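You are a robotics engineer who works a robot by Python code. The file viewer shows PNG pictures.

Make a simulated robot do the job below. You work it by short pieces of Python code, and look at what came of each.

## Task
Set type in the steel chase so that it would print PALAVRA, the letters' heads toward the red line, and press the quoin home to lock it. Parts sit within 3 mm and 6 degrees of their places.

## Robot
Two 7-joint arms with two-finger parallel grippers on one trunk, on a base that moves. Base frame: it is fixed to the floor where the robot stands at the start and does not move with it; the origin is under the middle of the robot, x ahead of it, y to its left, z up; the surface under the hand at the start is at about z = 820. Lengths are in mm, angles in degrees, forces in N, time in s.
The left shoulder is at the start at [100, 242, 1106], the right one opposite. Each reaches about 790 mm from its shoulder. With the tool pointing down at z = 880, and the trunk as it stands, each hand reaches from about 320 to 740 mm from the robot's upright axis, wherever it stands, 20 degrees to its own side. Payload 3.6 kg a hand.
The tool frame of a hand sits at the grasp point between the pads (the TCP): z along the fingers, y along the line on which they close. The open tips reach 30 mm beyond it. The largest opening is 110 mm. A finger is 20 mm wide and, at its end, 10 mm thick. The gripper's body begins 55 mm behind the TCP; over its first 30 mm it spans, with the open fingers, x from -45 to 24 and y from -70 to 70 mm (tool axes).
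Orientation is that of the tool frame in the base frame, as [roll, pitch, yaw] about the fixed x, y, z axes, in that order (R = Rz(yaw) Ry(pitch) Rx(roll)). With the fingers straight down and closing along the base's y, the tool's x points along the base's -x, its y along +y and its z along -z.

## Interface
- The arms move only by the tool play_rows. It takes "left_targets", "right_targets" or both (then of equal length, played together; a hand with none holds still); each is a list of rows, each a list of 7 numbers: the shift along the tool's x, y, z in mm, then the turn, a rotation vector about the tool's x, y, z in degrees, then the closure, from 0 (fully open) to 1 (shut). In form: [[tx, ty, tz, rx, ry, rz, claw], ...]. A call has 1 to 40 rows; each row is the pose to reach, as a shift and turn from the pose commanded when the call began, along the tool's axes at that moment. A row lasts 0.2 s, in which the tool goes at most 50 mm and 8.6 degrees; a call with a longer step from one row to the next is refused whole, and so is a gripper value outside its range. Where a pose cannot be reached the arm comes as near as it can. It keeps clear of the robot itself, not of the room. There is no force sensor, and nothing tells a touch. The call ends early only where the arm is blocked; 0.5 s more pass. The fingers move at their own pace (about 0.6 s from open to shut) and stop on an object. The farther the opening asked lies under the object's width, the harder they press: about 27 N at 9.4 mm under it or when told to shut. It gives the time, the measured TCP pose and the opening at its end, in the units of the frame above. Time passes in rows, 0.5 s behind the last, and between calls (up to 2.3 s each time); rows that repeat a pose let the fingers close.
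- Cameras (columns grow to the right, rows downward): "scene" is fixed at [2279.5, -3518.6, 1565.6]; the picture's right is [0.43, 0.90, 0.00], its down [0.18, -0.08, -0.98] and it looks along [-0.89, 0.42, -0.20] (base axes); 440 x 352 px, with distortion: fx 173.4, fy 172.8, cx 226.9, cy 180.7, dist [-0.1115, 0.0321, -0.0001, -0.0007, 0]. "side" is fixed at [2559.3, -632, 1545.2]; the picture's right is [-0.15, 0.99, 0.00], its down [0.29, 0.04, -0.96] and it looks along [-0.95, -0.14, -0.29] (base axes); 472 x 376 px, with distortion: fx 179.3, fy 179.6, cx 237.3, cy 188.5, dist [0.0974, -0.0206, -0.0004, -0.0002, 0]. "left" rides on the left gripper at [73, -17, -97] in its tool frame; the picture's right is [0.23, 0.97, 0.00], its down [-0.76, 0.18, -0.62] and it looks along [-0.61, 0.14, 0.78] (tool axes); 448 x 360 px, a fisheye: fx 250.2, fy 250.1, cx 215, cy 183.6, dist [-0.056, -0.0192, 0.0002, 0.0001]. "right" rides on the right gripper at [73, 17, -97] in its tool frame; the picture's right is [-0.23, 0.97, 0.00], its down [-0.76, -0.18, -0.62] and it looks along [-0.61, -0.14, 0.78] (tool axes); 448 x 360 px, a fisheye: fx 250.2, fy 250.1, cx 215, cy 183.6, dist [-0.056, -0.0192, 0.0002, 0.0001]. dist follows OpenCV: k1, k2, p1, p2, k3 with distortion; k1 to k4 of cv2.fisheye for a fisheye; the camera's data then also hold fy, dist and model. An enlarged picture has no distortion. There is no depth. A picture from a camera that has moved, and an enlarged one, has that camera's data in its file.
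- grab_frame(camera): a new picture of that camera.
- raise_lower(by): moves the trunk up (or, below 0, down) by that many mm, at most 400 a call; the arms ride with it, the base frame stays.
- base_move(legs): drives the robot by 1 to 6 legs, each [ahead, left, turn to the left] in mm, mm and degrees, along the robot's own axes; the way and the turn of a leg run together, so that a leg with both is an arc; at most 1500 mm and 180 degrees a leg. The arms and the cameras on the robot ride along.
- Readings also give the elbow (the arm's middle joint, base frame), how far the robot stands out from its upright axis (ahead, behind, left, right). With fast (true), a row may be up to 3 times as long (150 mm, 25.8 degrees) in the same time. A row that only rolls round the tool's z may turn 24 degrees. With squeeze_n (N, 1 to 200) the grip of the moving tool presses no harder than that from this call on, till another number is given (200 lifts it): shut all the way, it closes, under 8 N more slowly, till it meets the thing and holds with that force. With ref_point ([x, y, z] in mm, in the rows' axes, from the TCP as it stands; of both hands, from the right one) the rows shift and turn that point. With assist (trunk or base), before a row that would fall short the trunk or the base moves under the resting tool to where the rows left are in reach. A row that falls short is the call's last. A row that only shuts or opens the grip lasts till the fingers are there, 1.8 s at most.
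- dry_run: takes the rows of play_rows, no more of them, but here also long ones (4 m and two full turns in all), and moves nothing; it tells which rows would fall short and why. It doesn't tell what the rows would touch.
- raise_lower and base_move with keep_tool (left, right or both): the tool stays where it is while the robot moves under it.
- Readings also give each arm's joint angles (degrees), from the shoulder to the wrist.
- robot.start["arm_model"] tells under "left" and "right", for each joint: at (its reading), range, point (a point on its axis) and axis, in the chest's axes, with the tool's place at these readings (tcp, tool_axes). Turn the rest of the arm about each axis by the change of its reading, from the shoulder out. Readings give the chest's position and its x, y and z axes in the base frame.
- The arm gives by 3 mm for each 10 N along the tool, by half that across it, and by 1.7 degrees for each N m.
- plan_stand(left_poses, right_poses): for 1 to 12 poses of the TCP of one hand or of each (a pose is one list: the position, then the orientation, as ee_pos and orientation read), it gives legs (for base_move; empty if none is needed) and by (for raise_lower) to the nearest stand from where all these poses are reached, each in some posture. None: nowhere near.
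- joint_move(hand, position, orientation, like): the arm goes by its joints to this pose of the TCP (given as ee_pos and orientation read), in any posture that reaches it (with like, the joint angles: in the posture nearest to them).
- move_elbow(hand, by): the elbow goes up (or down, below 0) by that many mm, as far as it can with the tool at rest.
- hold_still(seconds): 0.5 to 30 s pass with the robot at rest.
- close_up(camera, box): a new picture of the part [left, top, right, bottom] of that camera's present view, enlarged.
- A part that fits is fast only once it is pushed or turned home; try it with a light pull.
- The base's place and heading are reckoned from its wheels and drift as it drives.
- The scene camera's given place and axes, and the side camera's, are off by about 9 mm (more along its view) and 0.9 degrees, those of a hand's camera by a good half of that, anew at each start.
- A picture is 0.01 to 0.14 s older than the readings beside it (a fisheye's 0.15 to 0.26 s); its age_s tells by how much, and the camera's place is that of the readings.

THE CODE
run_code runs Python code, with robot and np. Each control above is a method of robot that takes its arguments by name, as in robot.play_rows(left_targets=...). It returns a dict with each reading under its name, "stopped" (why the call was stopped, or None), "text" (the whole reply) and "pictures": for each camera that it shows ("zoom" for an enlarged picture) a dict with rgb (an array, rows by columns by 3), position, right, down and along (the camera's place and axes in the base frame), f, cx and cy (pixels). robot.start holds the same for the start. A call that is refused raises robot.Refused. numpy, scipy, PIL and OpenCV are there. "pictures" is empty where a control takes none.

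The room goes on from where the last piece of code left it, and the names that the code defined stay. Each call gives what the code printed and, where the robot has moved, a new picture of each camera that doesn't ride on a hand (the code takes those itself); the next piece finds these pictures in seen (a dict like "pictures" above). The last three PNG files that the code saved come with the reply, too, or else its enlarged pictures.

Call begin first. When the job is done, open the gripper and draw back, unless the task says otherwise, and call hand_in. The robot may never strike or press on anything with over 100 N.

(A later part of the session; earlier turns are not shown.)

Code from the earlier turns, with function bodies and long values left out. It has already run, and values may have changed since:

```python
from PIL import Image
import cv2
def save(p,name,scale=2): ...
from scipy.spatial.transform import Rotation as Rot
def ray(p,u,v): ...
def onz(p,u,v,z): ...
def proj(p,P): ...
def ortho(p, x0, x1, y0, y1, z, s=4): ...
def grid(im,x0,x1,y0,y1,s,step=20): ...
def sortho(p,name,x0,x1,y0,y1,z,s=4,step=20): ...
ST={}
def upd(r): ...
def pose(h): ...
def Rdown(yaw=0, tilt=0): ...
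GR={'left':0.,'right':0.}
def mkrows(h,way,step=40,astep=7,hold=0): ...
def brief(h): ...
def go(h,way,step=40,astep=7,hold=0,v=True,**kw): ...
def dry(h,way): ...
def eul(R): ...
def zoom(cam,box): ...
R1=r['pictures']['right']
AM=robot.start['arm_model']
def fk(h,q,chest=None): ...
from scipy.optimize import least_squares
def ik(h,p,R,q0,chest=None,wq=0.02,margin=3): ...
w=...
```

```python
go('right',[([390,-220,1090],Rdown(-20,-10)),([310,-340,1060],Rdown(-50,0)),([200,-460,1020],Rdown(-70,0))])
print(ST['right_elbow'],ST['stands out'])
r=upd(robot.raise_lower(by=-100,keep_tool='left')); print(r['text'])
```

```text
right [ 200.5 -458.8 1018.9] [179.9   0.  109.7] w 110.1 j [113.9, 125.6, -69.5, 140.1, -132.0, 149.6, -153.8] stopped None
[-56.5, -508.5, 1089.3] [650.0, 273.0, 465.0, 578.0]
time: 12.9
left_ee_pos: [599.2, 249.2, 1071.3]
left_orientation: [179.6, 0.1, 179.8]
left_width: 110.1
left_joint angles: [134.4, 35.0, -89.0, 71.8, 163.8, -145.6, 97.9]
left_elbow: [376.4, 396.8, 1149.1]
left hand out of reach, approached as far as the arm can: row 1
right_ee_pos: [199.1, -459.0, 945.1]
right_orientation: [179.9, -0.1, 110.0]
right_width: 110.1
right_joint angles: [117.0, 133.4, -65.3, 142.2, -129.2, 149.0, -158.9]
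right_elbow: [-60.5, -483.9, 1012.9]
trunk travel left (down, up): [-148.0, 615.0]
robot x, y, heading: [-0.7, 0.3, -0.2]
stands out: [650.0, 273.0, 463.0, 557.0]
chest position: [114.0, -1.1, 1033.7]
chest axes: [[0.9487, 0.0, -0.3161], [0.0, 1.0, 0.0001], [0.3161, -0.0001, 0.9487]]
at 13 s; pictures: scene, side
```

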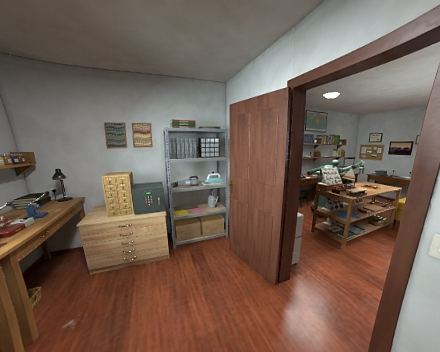

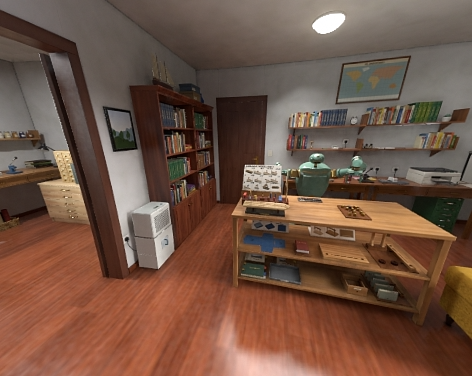

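```python
d=ray(R1,291,38.5); o=R1['position']; print('plate',o+d*(0-o[1])/d[1]); print(onz(R1,140,22,0))
def chest_at(bx,by,hd):
    Rz=Rot.from_euler('z',hd,degrees=True).as_matrix()
    return (np.array([bx,by,0])+Rz@np.array(ST['chest position']),Rz@np.array(ST['chest axes']).T)
tasks=[('P',805,244,-50),('A1',752,243,-73),('L',750,139,49),('A3',915,236,-60),('V',927,168,53),('R',802,159,55),('A2',808,196,-29),('A2',808,196,151),('c1',575,-40,88),('c2',568,-210,88),('c1',575,-40,-92),('c2',568,-210,-92)]
for st in [(150,75,-30),(150,0,-30)]:
    ch=chest_at(*st); print(st)
    for n,x,y,yaw in tasks:
        out=[]
        for z in (865,940):
            q0=np.array([110,35,-80,70,130,-120,np.clip(90-(yaw+30)*1.0*-1,-160,160)])
            q,e=ik('left',np.array([x,y,z]),Rdown(yaw),q0,ch); out.append((q.round().astype(int).tolist(),round(e,1)))
        print(n,yaw,out)
```

```text
plate [143.30217825   0.         797.9563306 ]
[-792.50012896 -618.71196876    0.        ]
(150, 75, -30)
P -50 [([104, 82, -80, 102, 130, -117, 40], np.float64(0.0)), ([114, 80, -78, 99, 146, -137, 52], np.float64(0.0))]
A1 -73 [([106, 89, -83, 116, 131, -116, 23], np.float64(0.0)), ([115, 86, -77, 113, 150, -137, 37], np.float64(0.0))]
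L 49 [([106, 72, -82, 114, 131, -118, 161], np.float64(0.0)), ([120, 70, -85, 111, 147, -130, 169], np.float64(0.0))]
A3 -60 [([102, 64, -74, 68, 125, -122, 15], np.float64(0.0)), ([111, 61, -73, 64, 135, -138, 24], np.float64(0.0))]
V 53 [([104, 54, -76, 62, 124, -121, 132], np.float64(0.0)), ([114, 52, -77, 58, 134, -135, 139], np.float64(0.0))]
R 55 [([105, 70, -81, 102, 130, -118, 157], np.float64(0.0)), ([118, 69, -83, 99, 144, -132, 165], np.float64(0.0))]
A2 -29 [([103, 75, -79, 102, 130, -119, 67], np.float64(0.0)), ([115, 73, -79, 99, 145, -135, 78], np.float64(0.0))]
A2 151 [([134, 61, -144, 63, 159, -80, 169], np.float64(177.5)), ([141, 58, -144, 57, 161, -91, 169], np.float64(200.3))]
c1 88 [([163, 11, -144, 121, 161, -46, 169], np.float64(83.5)), ([167, 18, -144, 120, 161, -53, 169], np.float64(82.8))]
c2 88 [([153, -6, -144, 102, 161, -37, 169], np.float64(85.3)), ([161, -1, -141, 104, 161, -41, 169], np.float64(108.3))]
c1 -92 [([113, 36, -89, 127, 131, -110, 64], np.float64(0.0)), ([126, 36, -88, 124, 145, -112, 63], np.float64(0.0))]
c2 -92 [([112, 6, -89, 90, 130, -111, 58], np.float64(0.0)), ([122, 6, -88, 87, 142, -115, 58], np.float64(0.0))]
(150, 0, -30)
P -50 [([107, 91, -84, 99, 130, -116, 28], np.float64(0.0)), ([113, 88, -76, 96, 145, -139, 42], np.float64(0.0))]
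A1 -73 [([110, 99, -87, 113, 131, -117, 10], np.float64(0.0)), ([113, 96, -75, 110, 150, -139, 26], np.float64(0.0))]
L 49 [([106, 84, -82, 116, 131, -117, 150], np.float64(0.0)), ([117, 82, -79, 113, 150, -136, 163], np.float64(0.0))]
A3 -60 [([101, 70, -74, 64, 125, -121, 5], np.float64(0.0)), ([111, 67, -72, 60, 134, -139, 15], np.float64(0.0))]
V 53 [([103, 62, -75, 62, 125, -121, 124], np.float64(0.0)), ([113, 60, -75, 58, 133, -136, 132], np.float64(0.0))]
R 55 [([105, 81, -81, 103, 130, -117, 146], np.float64(0.0)), ([116, 79, -80, 100, 146, -136, 158], np.float64(0.0))]
A2 -29 [([105, 85, -81, 101, 130, -117, 56], np.float64(0.0)), ([114, 82, -77, 98, 146, -138, 69], np.float64(0.0))]
A2 151 [([136, 67, -144, 58, 155, -89, 169], np.float64(159.6)), ([142, 61, -144, 47, 161, -103, 169], np.float64(180.6))]
c1 88 [([160, 28, -144, 123, 156, -59, 169], np.float64(115.3)), ([167, 29, -144, 122, 161, -65, 169], np.float64(106.8))]
c2 88 [([158, 1, -144, 112, 161, -38, 169], np.float64(70.3)), ([167, 5, -144, 116, 161, -41, 169], np.float64(86.7))]
c1 -92 [([113, 51, -88, 139, 132, -111, 63], np.float64(0.0)), ([128, 50, -87, 135, 149, -115, 62], np.float64(0.0))]
c2 -92 [([113, 19, -90, 109, 130, -110, 63], np.float64(0.0)), ([124, 19, -89, 106, 143, -112, 62], np.float64(0.0))]
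at 13 s; pictures: none, as the robot has not moved
```

```python
r=upd(robot.base_move(legs=[[0,0,-30],[92,135,0]])); print(r['text'])
z=zoom('side',[260,140,390,240]); save(z,'z.png',2)
z=zoom('scene',[300,140,400,240]); save(z,'z2.png',2)
r=robot.grab_frame(camera='left'); L3=r['pictures']['left']; save(L3,'l.png')
```

```text
time: 16.4
left_ee_pos: [789.8, -12.5, 1069.8]
left_orientation: [179.6, 0.0, 149.9]
left_width: 110.1
left_joint angles: [134.4, 35.0, -89.0, 71.9, 163.9, -145.5, 97.9]
left_elbow: [669.6, 225.6, 1148.2]
right_ee_pos: [90.1, -426.8, 944.0]
right_orientation: [179.9, 0.0, 80.0]
right_width: 110.1
right_joint angles: [116.9, 133.4, -65.4, 142.1, -129.3, 149.0, -158.9]
right_elbow: [-148.0, -321.2, 1012.7]
trunk travel left (down, up): [-147.0, 616.0]
robot x, y, heading: [150.3, 68.1, -29.7]
stands out: [651.0, 310.0, 463.0, 557.0]
chest position: [245.7, 13.6, 1034.1]
chest axes: [[0.8222, -0.4731, -0.3166], [0.4987, 0.8668, -0.0003], [0.2746, -0.1577, 0.9486]]
at 16 s; pictures: scene, side, z.png, z2.png, l.png
```

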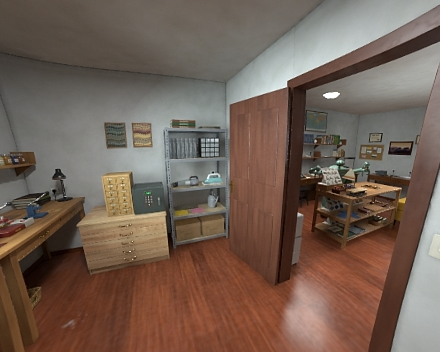

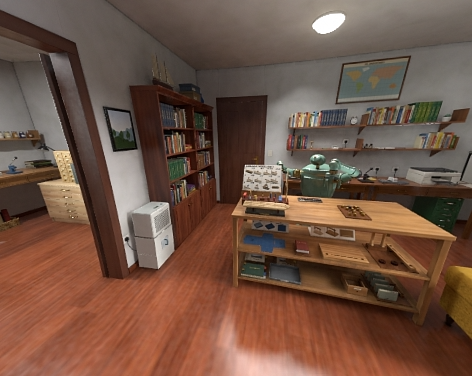

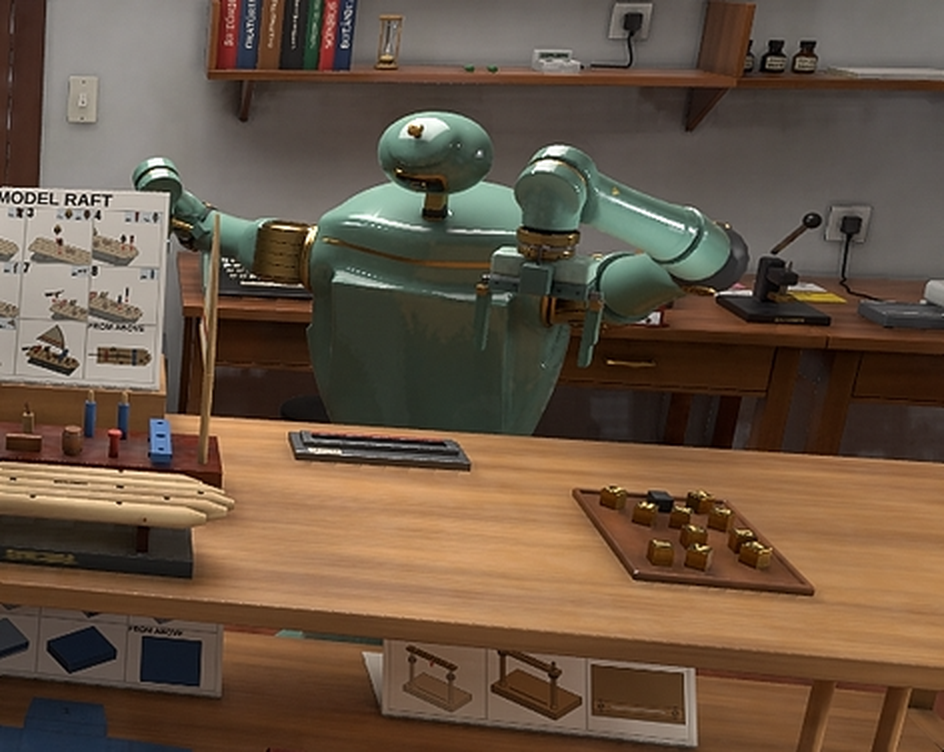

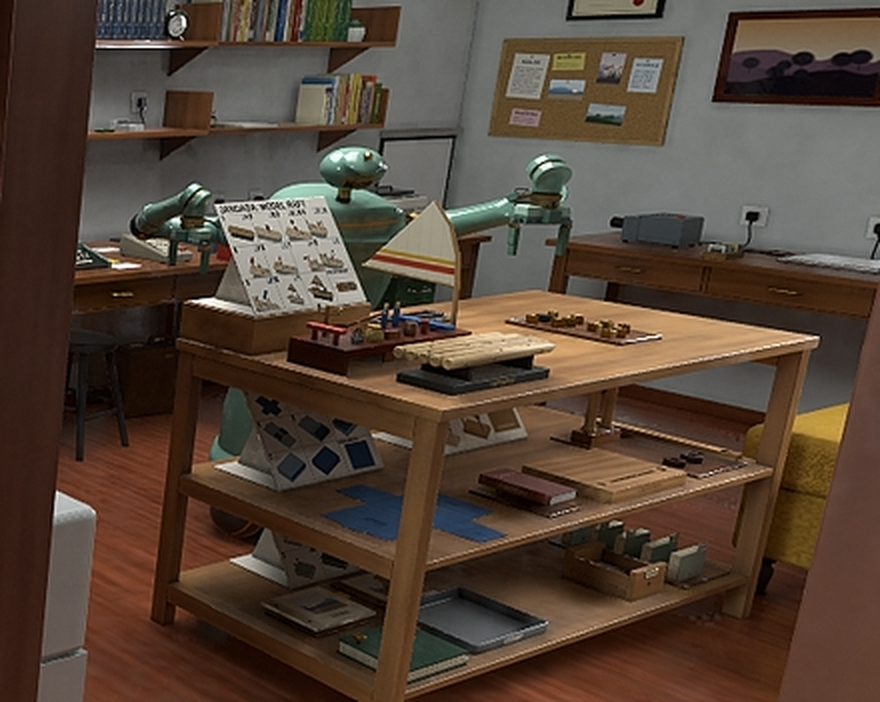

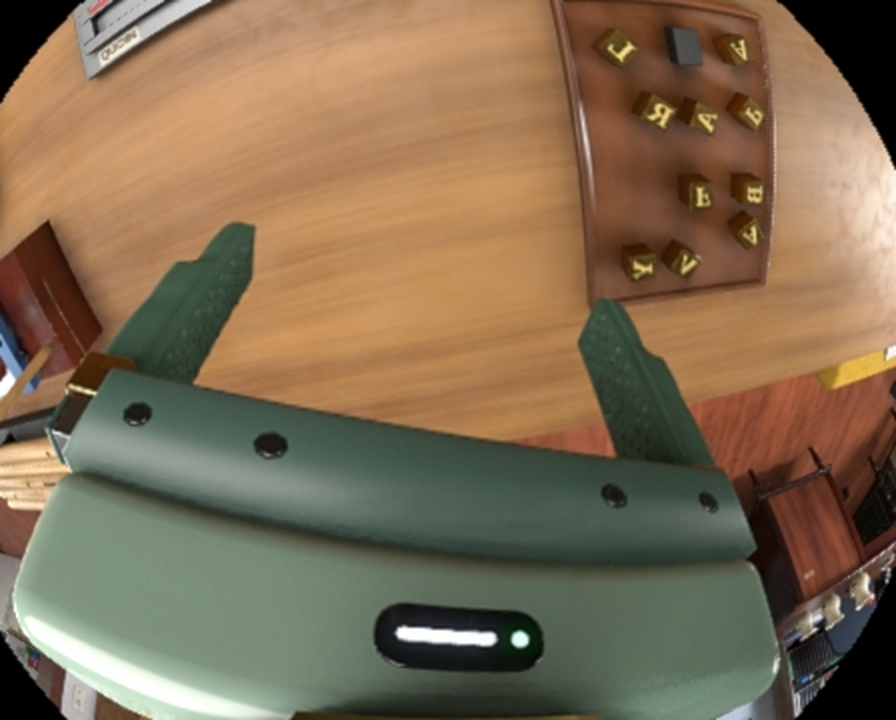

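```python
CUR={'yaw':-30.,'tilt':0.}
def path(p,yaw=None,tilt=0.,g=None,step=40,astep=7.5):
    p0,_=pose('left'); p=np.array(p,float)
    yaw=CUR['yaw'] if yaw is None else yaw
    n=max(1,int(np.ceil(max(np.linalg.norm(p-p0)/step,np.hypot(yaw-CUR['yaw'],tilt-CUR['tilt'])/astep))))
    g=GR['left'] if g is None else g
    return [(p0+(p-p0)*i/n,Rdown(CUR['yaw']+(yaw-CUR['yaw'])*i/n,CUR['tilt']+(tilt-CUR['tilt'])*i/n),g) for i in range(1,n+1)],yaw
def mv(p,yaw=None,tilt=0.,g=None,step=40,astep=7.5,hold=0,check=True,v=True,**kw):
    w,yaw=path(p,yaw,tilt,g,step,astep)
    rows=mkrows('left',w,49,8.5,hold)
    if check:
        t=robot.dry_run(left_targets=rows)['text']
        if 'every row is in reach' not in t: raise RuntimeError(t)
    r=upd(robot.play_rows(left_targets=rows,**kw)); GR['left']=rows[-1][6]
    CUR['yaw']=yaw; CUR['tilt']=tilt
    if v or r['stopped']: brief('left')
    if r['stopped'] or 'out of reach' in r['text']: raise RuntimeError(r['text'])
    return r
def grab():
    r=robot.grab_frame(camera='left'); p=r['pictures']['left']; p['tool']=pose('left'); return p
def zoomat(full,pts,pad=6,minsz=60):
    uv=proj(full,np.array(pts,float)); lo=uv.min(0)-pad; hi=uv.max(0)+pad
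    c=(lo+hi)/2; s=min(max((hi-lo).max(),minsz),358)/2
    c=np.clip(c,[s,s],[448-s,360-s])
    z=zoom('left',[c[0]-s,c[1]-s,c[0]+s,c[1]+s]); z['tool']=pose('left'); return z
mv([640,-100,980],-30)
mv([585,-115,960],-20)
F=grab(); save(F,'l.png')
sortho(F,'o.png',490,660,-290,30,835,3,20)
```

```text
left [639.6 -99.5 981.9] [-1.799e+02  1.000e-01  1.498e+02] w 110.1 j [128.3, 28.5, -89.9, 100.4, 149.1, -118.3, 112.7] stopped None
left [ 585.  -114.2  957.1] [179.9   0.2 160.1] w 110.1 j [130.0, 23.8, -92.3, 107.1, 146.3, -110.3, 128.7] stopped None
at 20 s; pictures: scene, side, l.png, o.png
```

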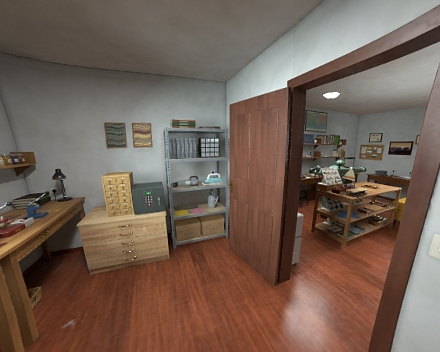

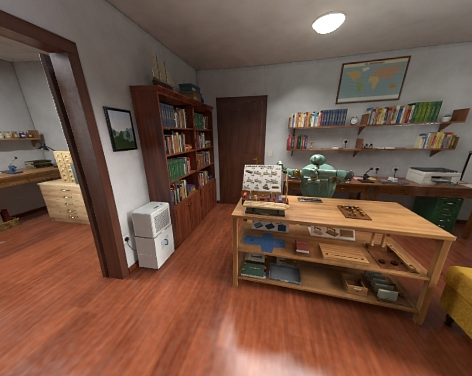

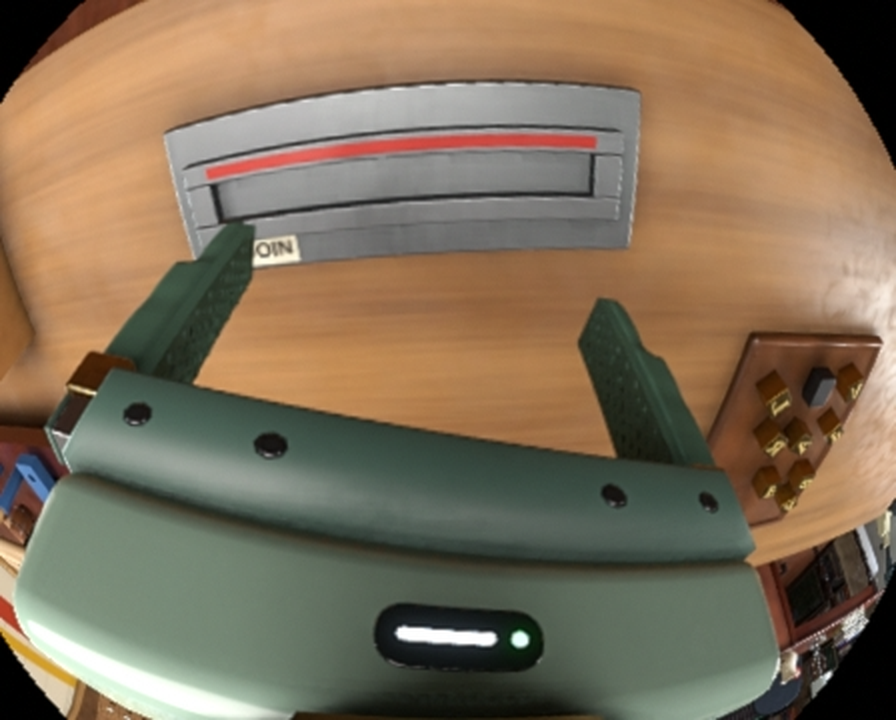

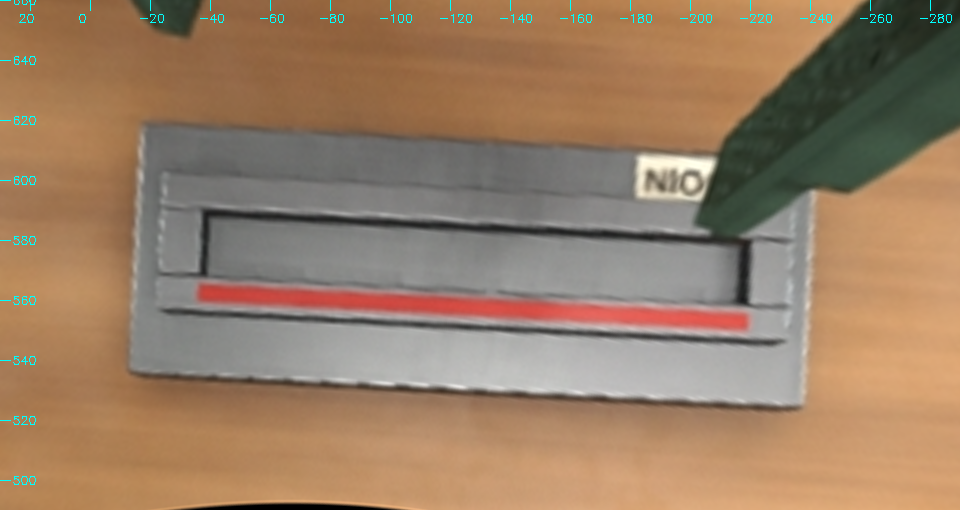

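```python
VIEWS=[]
EA=np.array([572,-42,835.]); EB=np.array([564,-214,835.])
def shot():
    F=grab(); d={'F':F,'q':ST['left_joint angles']}
    for n,E in(('A',EA),('B',EB)):
        uv=proj(F,E)
        if 25<uv[0]<423 and 15<uv[1]<200 and np.hypot(uv[0]-215,uv[1]-184)<225:
            d[n]=zoomat(F,[E],minsz=75)
    VIEWS.append(d); return d
shot()
for p,yaw,tilt in [([600,-100,930],-45,0),([575,-70,930],-92,0),([575,-70,890],-92,0),([570,-190,900],-92,0),([560,-110,940],-135,0),([555,-125,930],-182,0),([550,-150,930],-225,0),([570,-190,930],-272,0),([570,-190,890],-272,0),([575,-70,900],-272,0)]:
    try:
        mv(p,yaw,tilt,hold=1); d=shot(); print([k for k in d if k in'AB'])
    except RuntimeError as e: print(p,yaw,e); break
def sheet(ims,name,cols=4,sz=300):
    rows=(len(ims)+cols-1)//cols; S=np.zeros((rows*sz,cols*sz,3),np.uint8)
    for i,im in enumerate(ims):
        S[i//cols*sz:(i//cols+1)*sz,i%cols*sz:(i%cols+1)*sz]=cv2.resize(np.asarray(im).astype(np.uint8),(sz,sz),interpolation=cv2.INTER_AREA if im.shape[0]>sz else cv2.INTER_CUBIC)
    Image.fromarray(S).save(name)
sheet([d['A']['rgb'] for d in VIEWS if 'A' in d],'a.png'); sheet([d['B']['rgb'] for d in VIEWS if 'B' in d],'b.png')
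```

```text
left [ 600.6 -100.3  932.3] [ 1.800e+02 -1.000e-01  1.351e+02] w 110.1 j [120.9, 27.5, -86.7, 109.7, 142.3, -116.1, 106.9] stopped None
['A', 'B']
left [576.1 -70.2 929. ] [-179.9    0.2   88. ] w 110.1 j [113.4, 30.4, -77.1, 119.1, 145.7, -125.9, 72.7] stopped None
['A']
left [574.4 -69.6 889.9] [179.9  -0.2  88. ] w 110.1 j [107.0, 30.3, -77.8, 121.0, 139.0, -125.5, 73.1] stopped None
['A']
left [ 570.2 -190.6  899.5] [-179.6    0.    88. ] w 110.1 j [108.4, 9.5, -78.5, 94.7, 135.9, -126.5, 68.1] stopped None
['B']
left [ 559.2 -110.1  940.5] [179.7  -0.5  45.1] w 110.1 j [110.8, 20.9, -73.2, 112.6, 148.4, -133.9, 37.9] stopped None
['A', 'B']
left [ 553.6 -125.2  930.1] [179.9   0.2  -2.3] w 110.1 j [109.4, 18.2, -73.3, 110.5, 146.3, -133.4, -9.6] stopped None
['A', 'B']
left [ 551.6 -148.6  930.2] [ 1.796e+02  1.000e-01 -4.510e+01] w 110.1 j [107.5, 13.6, -71.8, 105.4, 145.8, -136.9, -51.1] stopped None
['A', 'B']
left [ 570.  -192.9  929.1] [-1.795e+02  1.000e-01 -9.200e+01] w 110.1 j [108.1, 7.6, -72.9, 93.0, 142.2, -137.1, -104.7] stopped None
['B']
left [ 570.7 -188.3  890.8] [179.6   0.  -91.9] w 110.1 j [101.8, 8.7, -72.7, 95.6, 135.9, -135.6, -105.9] stopped None
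['B']
left [574.7 -70.  899.6] [-1.797e+02  1.000e-01 -9.190e+01] w 110.1 j [103.3, 29.1, -72.1, 120.9, 143.6, -134.1, -100.5] stopped None
['A']
at 34 s; pictures: scene, side, a.png, b.png
```

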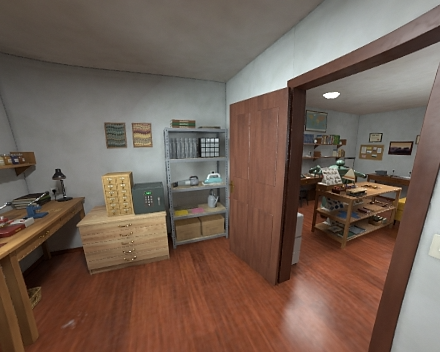

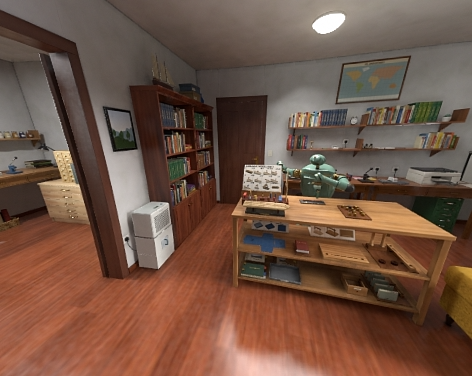

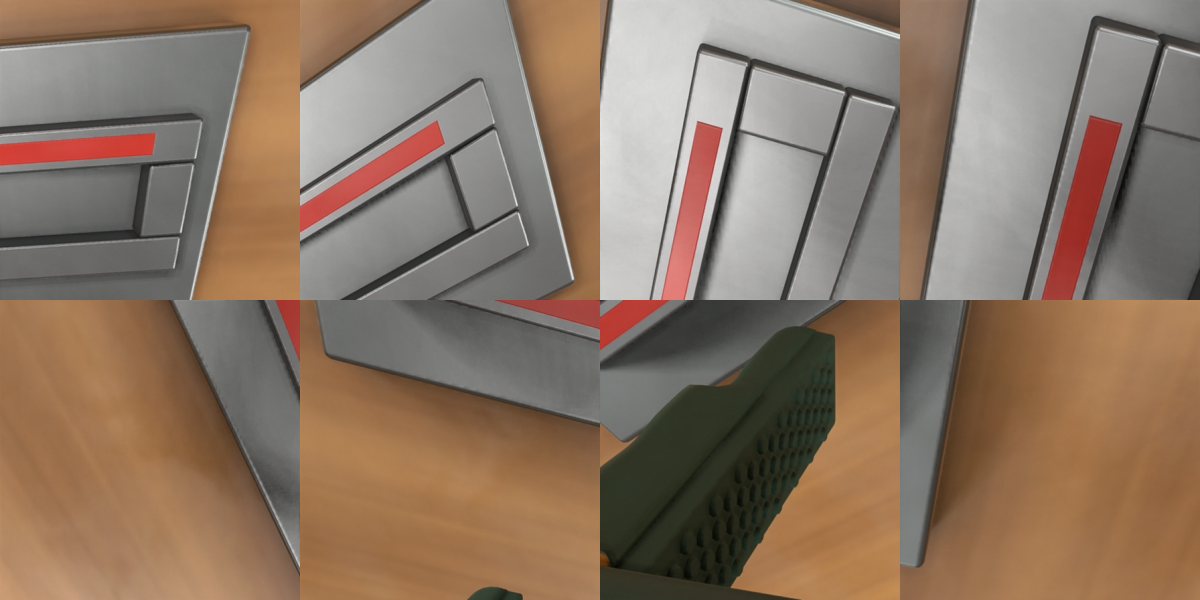

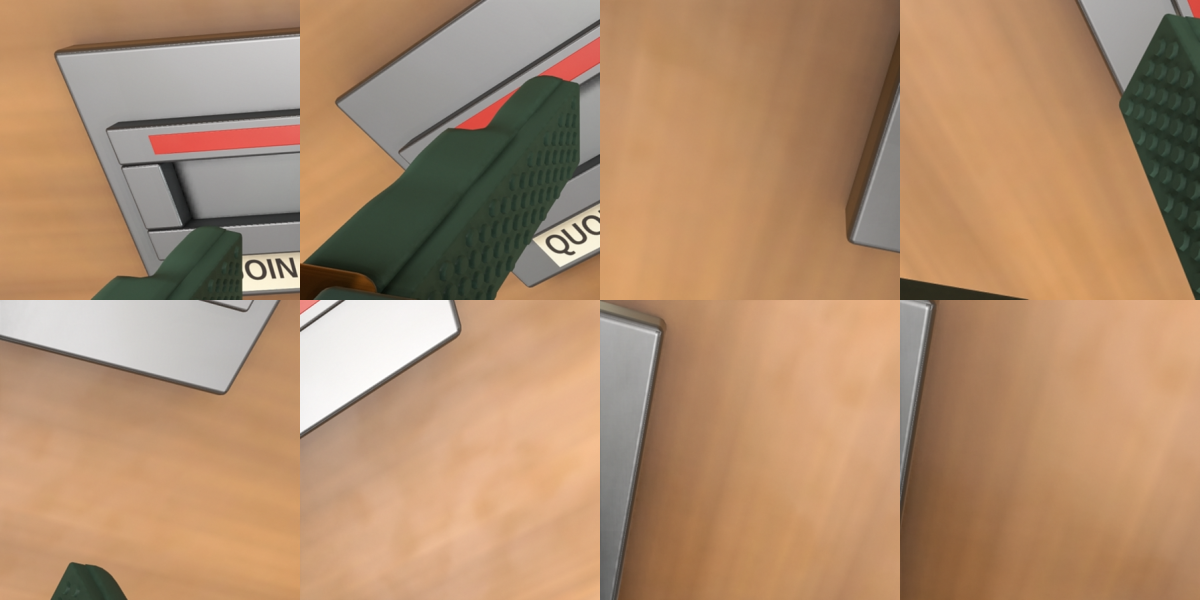

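```python
print({k:ST[k] for k in ['robot x, y, heading','chest position','left_elbow','trunk travel left (down, up)']})
ims=[grid(ortho(d['F'],480,700,-280,20,835,1),480,700,-280,20,1,50) for d in VIEWS]
S=np.zeros((220*3,300*4,3),np.uint8)
for i,im in enumerate(ims): S[i//4*220:(i//4+1)*220,i%4*300:(i%4+1)*300]=im
Image.fromarray(S).save('a.png')
z=zoom('side',[260,140,390,240]); save(z,'z.png',2)
F=grab(); save(F,'l.png')
for d in VIEWS: print(d['F']['position'],d['F']['along'],d['F']['tool'][0], d['A']['position'] if 'A' in d else '')
```

```text
{'robot x, y, heading': [149.9, 67.9, -29.7], 'chest position': [244.7, 13.2, 1033.8], 'left_elbow': [693.5, 180.2, 1008.6], 'trunk travel left (down, up)': [-147.0, 616.0]}
[ 510.  -106.1 1054.2] [ 0.6205 -0.0722 -0.7809] [ 585.  -114.2  957.1] [ 510.  -106.1 1054.2]
[ 536.2  -61.2 1028. ] [ 0.5287 -0.3284 -0.7827] [ 600.6 -100.3  932.3] [ 536.2  -61.2 1028. ]
[ 560.4    3.9 1025.1] [ 0.1184 -0.6153 -0.7794] [576.1 -70.2 929. ] [ 560.4    3.9 1025.1]
[559.7   3.5 987.7] [ 0.1216 -0.6091 -0.7837] [574.4 -69.6 889.9] [559.7   3.5 987.7]
[ 556.1 -117.9  995.8] [ 0.1164 -0.6111 -0.7829] [ 570.2 -190.6  899.5] 
[ 597.1  -46.9 1037.4] [-0.3204 -0.5289 -0.786 ] [ 559.2 -110.1  940.5] [ 597.1  -46.9 1037.4]
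[ 627.2 -111.7 1027.5] [-0.6129 -0.1203 -0.781 ] [ 553.6 -125.2  930.1] [ 627.2 -111.7 1027.5]
[ 616.  -188.9 1026.4] [-0.5335  0.3254 -0.7807] [ 551.6 -148.6  930.2] [ 616.  -188.9 1026.4]
[ 582.9 -267.  1026.8] [-0.1163  0.6153 -0.7797] [ 570.  -192.9  929.1] 
[ 584.8 -261.   987.3] [-0.1274  0.6099 -0.7822] [ 570.7 -188.3  890.8] 
[ 587.4 -144.6  995.9] [-0.1185  0.6139 -0.7804] [574.7 -70.  899.6] [ 587.4 -144.6  995.9]
at 34 s; pictures: a.png, z.png, l.png
```

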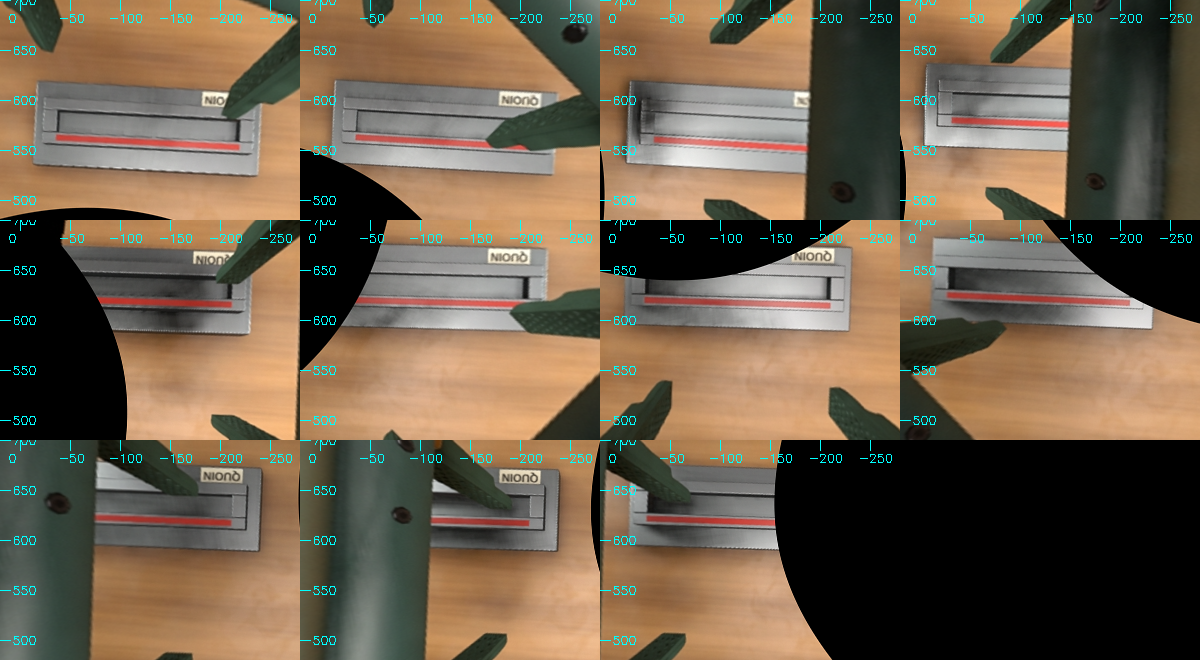

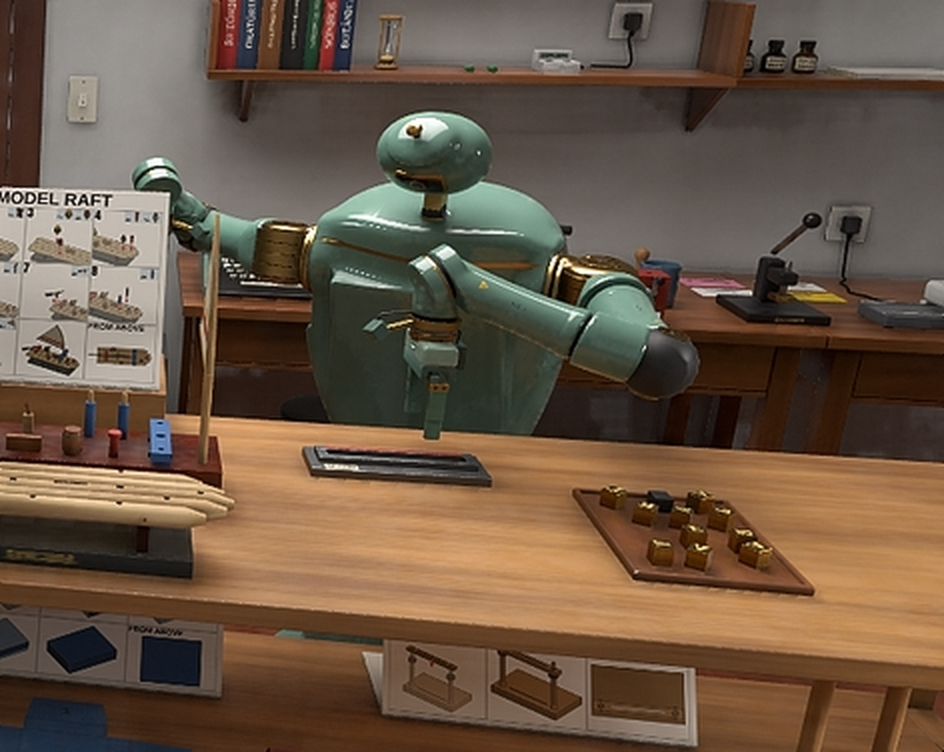

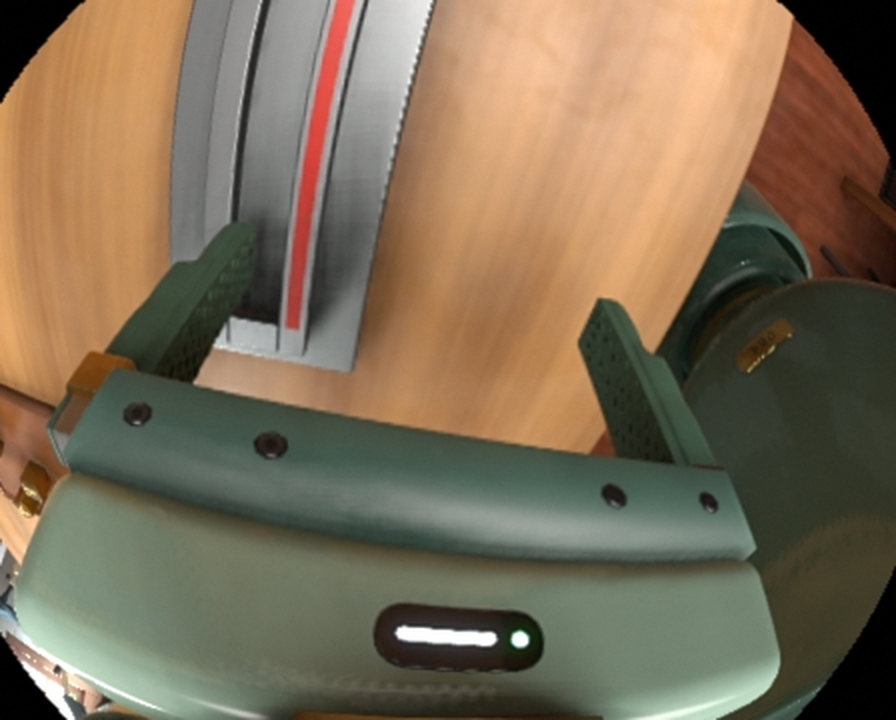

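```python
OLD=VIEWS; VIEWS=[]
EA=np.array([632,-32,835.]); EB=np.array([625,-205,835.])
mv([620,-70,930],-272)
for p,yaw,tilt in [([634,-50,905],-272,0),([626,-190,905],-272,0),([626,-185,950],-272,0),([600,-150,950],-225,0),([590,-120,960],-182,0),([605,-95,950],-135,0),([634,-55,905],-92,0),([634,-60,960],-92,0),([626,-200,905],-92,0),([660,-115,950],-45,0),([660,-120,960],-5,0),([630,-120,950],-5,-20)]:
    try:
        mv(p,yaw,tilt,hold=1,v=False); d=shot(); print(p,yaw,[k for k in d if k in'AB'],ST['left_joint angles'])
    except RuntimeError as e: print(p,yaw,e); break
sheet([d['A']['rgb'] for d in VIEWS if 'A' in d],'a.png'); sheet([d['B']['rgb'] for d in VIEWS if 'B' in d],'b.png')
```

```text
left [618.7 -70.9 928.5] [ 1.799e+02  1.000e-01 -9.190e+01] w 110.1 j [108.2, 31.6, -72.0, 112.8, 147.7, -135.5, -109.1] stopped None
[634, -50, 905] -272 ['A'] [103.6, 36.3, -70.6, 115.3, 144.4, -135.6, -112.3]
[626, -190, 905] -272 ['B'] [104.3, 11.0, -72.0, 87.4, 135.6, -135.7, -116.4]
[626, -185, 950] -272 ['B'] [111.7, 11.2, -73.2, 85.3, 144.1, -137.2, -115.3]
[600, -150, 950] -225 ['A', 'B'] [121.9, 18.3, -85.2, 98.2, 144.4, -120.0, -72.6]
[590, -120, 960] -182 ['A', 'B'] [131.7, 23.4, -94.4, 105.2, 146.5, -108.2, -36.8]
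[605, -95, 950] -135 ['A', 'B'] [140.0, 26.8, -105.7, 108.7, 146.2, -97.3, 0.5]
[634, -55, 905] -92 ['A'] [143.3, 32.4, -118.3, 114.4, 139.0, -85.8, 33.9]
[634, -60, 960] -92 ['A'] [148.9, 31.4, -115.9, 110.2, 149.1, -92.7, 33.0]
[626, -200, 905] -92 ['B'] [135.5, 7.3, -114.1, 84.5, 145.4, -88.3, 30.8]
[660, -115, 950] -45 ['A', 'B'] [144.6, 22.4, -117.6, 96.5, 149.4, -90.7, 73.7]
[660, -120, 960] -5 ['A', 'B'] [145.1, 20.8, -117.5, 94.1, 151.3, -92.4, 113.4]
[630, -120, 950] -5 ['A', 'B'] [129.0, 24.0, -100.9, 87.4, 164.4, -109.6, 121.5]
at 54 s; pictures: scene, side, a.png, b.png
```

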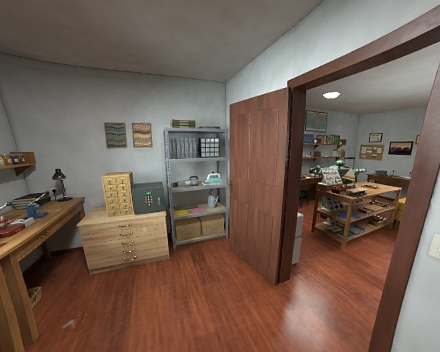

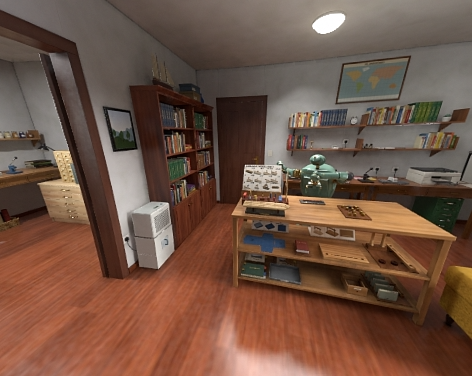

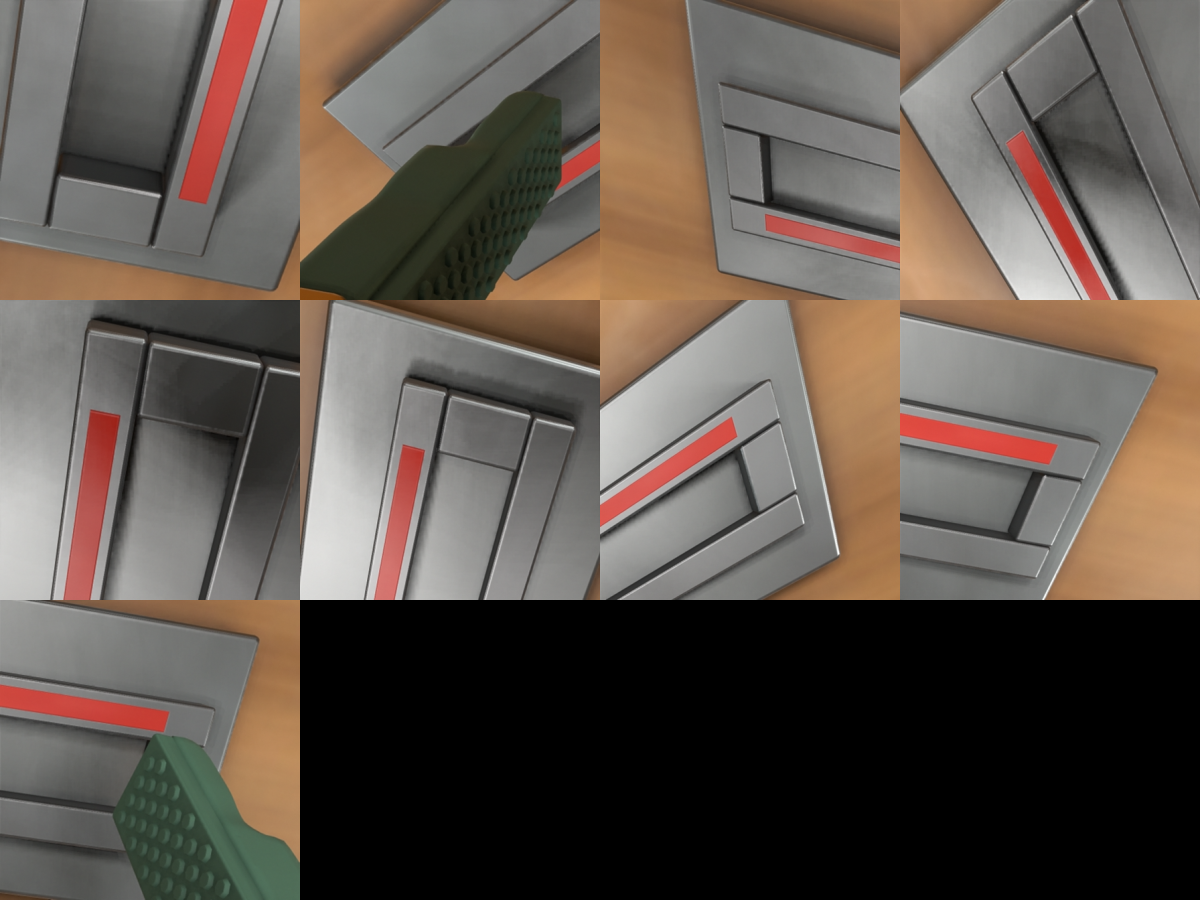

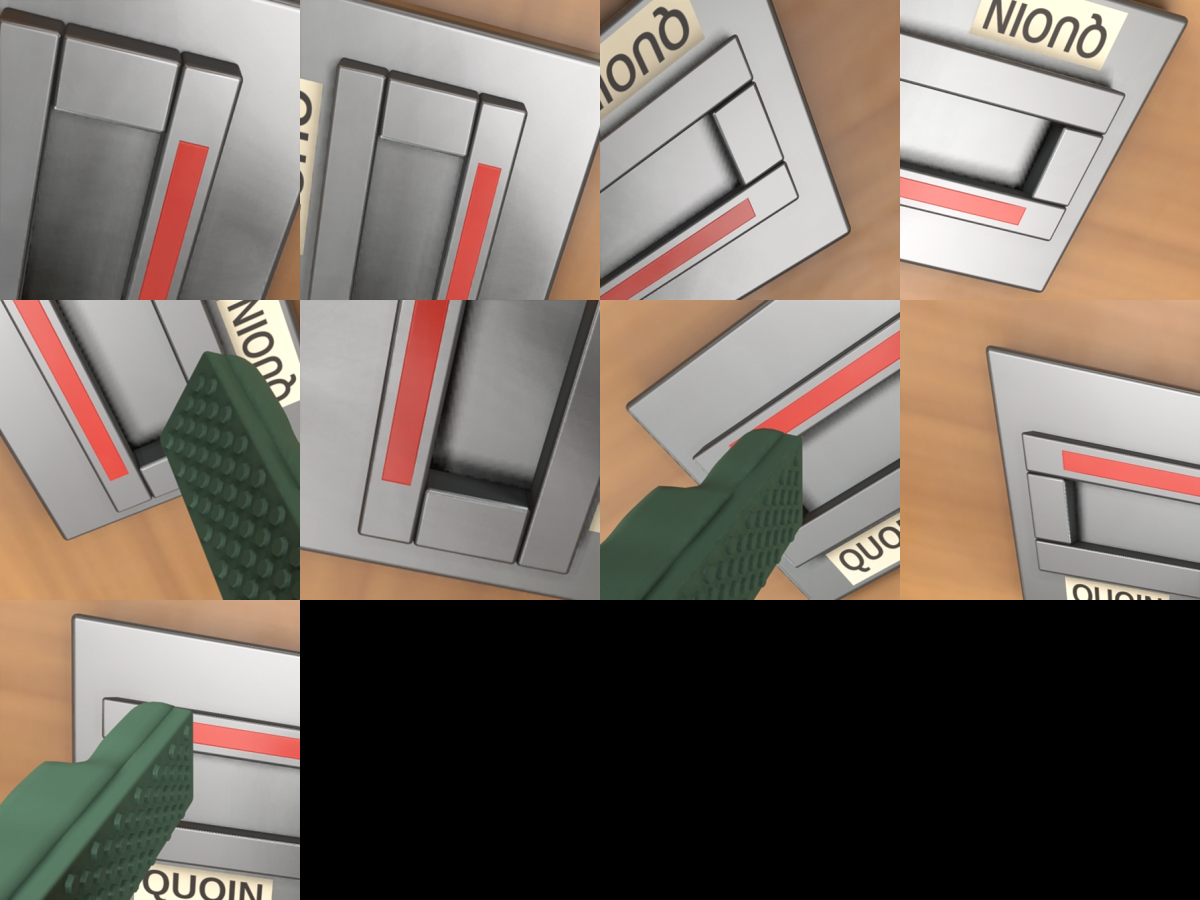

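```python
def redmask(im):
    im=np.asarray(im).astype(float); R_,G_,B_=im[...,0],im[...,1],im[...,2]
    return ((R_-G_>55)&(G_-B_<22)&(R_>1.35*G_)).astype(np.uint8)
def redcorners(z,end):
    m=redmask(z['rgb']); n,lab,st,_=cv2.connectedComponentsWithStats(m)
    if n<2: return None
    k=1+np.argmax(st[1:,4]); c=max(cv2.findContours((lab==k).astype(np.uint8),cv2.RETR_EXTERNAL,cv2.CHAIN_APPROX_NONE)[0],key=len)[:,0,:].astype(float)
    W=np.array([onz(z,u,v,836) for u,v in c])[:,:2]
    a=np.array([np.sin(np.radians(2.7)),np.cos(np.radians(2.7))]); b=np.array([a[1],-a[0]])
    s=W@a*(1 if end=='A' else -1); t=W@b
    inside=(c.min(1)>2)&(c.max(1)<445)
    s0=s.max(); near=s>s0-22; tm=(t[near].max()+t[near].min())/2
    e=(s>s0-1.2)&(abs(t-tm)<2.0)
    l1=near&(s<s0-1.5)&(t>tm+1.5)&inside; l2=near&(s<s0-1.5)&(t<tm-1.5)&inside
    if min(e.sum(),l1.sum(),l2.sum())<5: return None
    cen=c[near].mean(0)
    def line(P):
        m=P.mean(0); n=np.linalg.svd(P-m)[2][1]
        if n@(m-cen)<0: n=-n
        return n,n@m+0.5,np.std((P-m)@n)
    E=line(c[e]); out=[]
    for l in(l1,l2):
        Ln=line(c[l]); out.append(np.linalg.solve(np.array([E[0],Ln[0]]),[E[1],Ln[1]]))
        if Ln[2]>0.8: return None
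    if E[2]>0.8: return None
    return out
OBS=[]
skip={(3,'A'),(9,'B'),(11,'B')}
for i,d in enumerate(VIEWS):
    for n in'AB':
        if n in d and (i,n) not in skip:
            c=redcorners(d[n],n)
            if c is None: print(i,n,'none'); continue
            print(i,n,[onz(d[n],*u,836)[:2].round(1) for u in c])
            for j in(0,1): OBS.append((i,d[n],(0 if n=='A' else 2)+j,c[j]))
def corr(p,x):
    M=np.array([p['right'],p['down'],p['along']]).T
    U,_,Vt=np.linalg.svd(M); M=U@Vt
    q=dict(p); q['position']=np.array(p['position'])+M@x[:3]
    M2=M@Rot.from_rotvec(np.radians(x[3:6])).as_matrix()
    q['right'],q['down'],q['along']=M2.T; return q
def res(x,prior=True):
    P=x[6:].reshape(-1,3); r=[]
    for i,z,j,uv in OBS:
        q=corr(z,x[:6]); dist=(P[j]-q['position'])@q['along']
        r+=list((proj(q,P[j])-uv)*dist/z['f'])
    return np.r_[r,x[:3]/5*0.4,x[3:6]/0.5*0.4] if prior else np.array(r)
x0=np.r_[np.zeros(6),[625,-27,836,619,-27,836,617,-210,836,611,-210,836]]
s=least_squares(res,x0); print(s.x[:6].round(2)); print(s.x[6:].reshape(-1,3).round(2)); r=res(s.x,False).reshape(-1,2); print(r.std()); print([(o[0],o[2],tuple(a.round(1))) for o,a in zip(OBS,r)][::2])
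print(np.array([VIEWS[0]['A'][k] for k in('right','down','along')])-np.array([VIEWS[0]['F'][k] for k in('right','down','along')]))
```

```text
0 A [array([624.9, -24.3]), array([618.9, -24.1])]
1 B [array([ 620.6, -211.3]), array([ 614.6, -211.2])]
2 B [array([ 618.5, -208.1]), array([ 612.2, -207.8])]
3 B [array([ 618.8, -206.6]), array([ 613. , -206.7])]
4 A [array([622.8, -25.3]), array([616.9, -25. ])]
4 B [array([ 617.1, -209. ]), array([ 611.1, -208.8])]
5 A [array([624.9, -25.1]), array([618.9, -24.9])]
5 B [array([ 619.3, -209.4]), array([ 613.1, -209.2])]
6 A [array([624.4, -23.4]), array([618.6, -23.6])]
7 A [array([624.7, -28.5]), array([618.5, -28.3])]
8 B [array([ 617.9, -211.4]), array([ 611.9, -211.1])]
9 A [array([624.1, -26.3]), array([618.1, -26.1])]
10 A [array([626.6, -26.4]), array([620.5, -26.1])]
10 B [array([ 620.7, -209.8]), array([ 614.6, -209.6])]
11 A [array([622.8, -26.5]), array([616.7, -26.3])]
[ 0.26  8.67 -6.15  1.22 -0.04  0.44]
[[ 625.11  -24.62  842.76]
 [ 619.02  -24.42  842.97]
 [ 618.66 -209.92  842.78]
 [ 612.58 -209.75  842.66]]
0.9822323503632724
[(0, 0, (np.float64(-0.5), np.float64(-0.4))), (1, 2, (np.float64(0.8), np.float64(1.5))), (2, 2, (np.float64(-0.7), np.float64(-0.9))), (3, 2, (np.float64(1.4), np.float64(-0.8))), (4, 0, (np.float64(-0.4), np.float64(-0.4))), (4, 2, (np.float64(-0.4), np.float64(-0.9))), (5, 0, (np.float64(-0.8), np.float64(1.5))), (5, 2, (np.float64(-0.7), np.float64(1.3))), (6, 0, (np.float64(-0.2), np.float64(1.4))), (7, 0, (np.float64(0.2), np.float64(-2.7))), (8, 2, (np.float64(0.6), np.float64(-1.2))), (9, 0, (np.float64(-0.6), np.float64(1.6))), (10, 0, (np.float64(0.0), np.float64(-0.8))), (10, 2, (np.float64(0.1), np.float64(0.1))), (11, 0, (np.float64(1.2), np.float64(0.5)))]
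[[0. 0. 0.]
 [0. 0. 0.]
 [0. 0. 0.]]
at 54 s; pictures: none, as the robot has not moved
```

```python
mv([700,-50,960],-30,0,hold=1)
def tool2base(p,v): return p['tool'][0]+p['tool'][1].apply(v)
FING=[]
for g in (0,0.45,0.8):
    mv(pose('left')[0],g=g,hold=4,check=False)
    F=grab(); w=ST['left_width']
    for sg in(-1,1):
        z=zoomat(F,[tool2base(F,[0,sg*w/2,28])],minsz=70); FING.append((w,sg,z))
ims=[]
for w,sg,z in FING:
    im=np.array(z['rgb']).astype(np.uint8).copy()
    im=np.clip((im/255.)**0.6*255,0,255).astype(np.uint8)
    for x in(10,-10):
        u=proj(z,tool2base(z,[x,sg*w/2,30])); cv2.circle(im,tuple(int(a) for a in u),3,(255,0,0),-1)
        u=proj(corr(z,s.x[:6]),tool2base(z,[x,sg*w/2,30])); cv2.circle(im,tuple(int(a) for a in u),3,(0,0,255),-1)
    ims.append(im)
sheet(ims,'a.png',3,448)
```

```text
left [700.5 -49.  957.4] [-179.8    0.2  150. ] w 110.1 j [129.1, 38.6, -95.1, 100.4, 145.7, -116.0, 100.4] stopped None
left [701.  -49.2 957.8] [1.798e+02 1.000e-01 1.500e+02] w 110.1 j [129.4, 38.2, -95.4, 100.1, 146.0, -116.4, 100.7] stopped None
left [700.2 -49.5 957.3] [179.9  -0.2 150. ] w 61.0 j [129.3, 38.2, -95.4, 100.0, 146.2, -116.3, 100.5] stopped None
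left [700.4 -48.4 958.4] [179.9  -0.2 150. ] w 21.7 j [129.4, 38.2, -95.4, 100.1, 146.4, -116.3, 100.6] stopped None
at 60 s; pictures: scene, side, a.png
```

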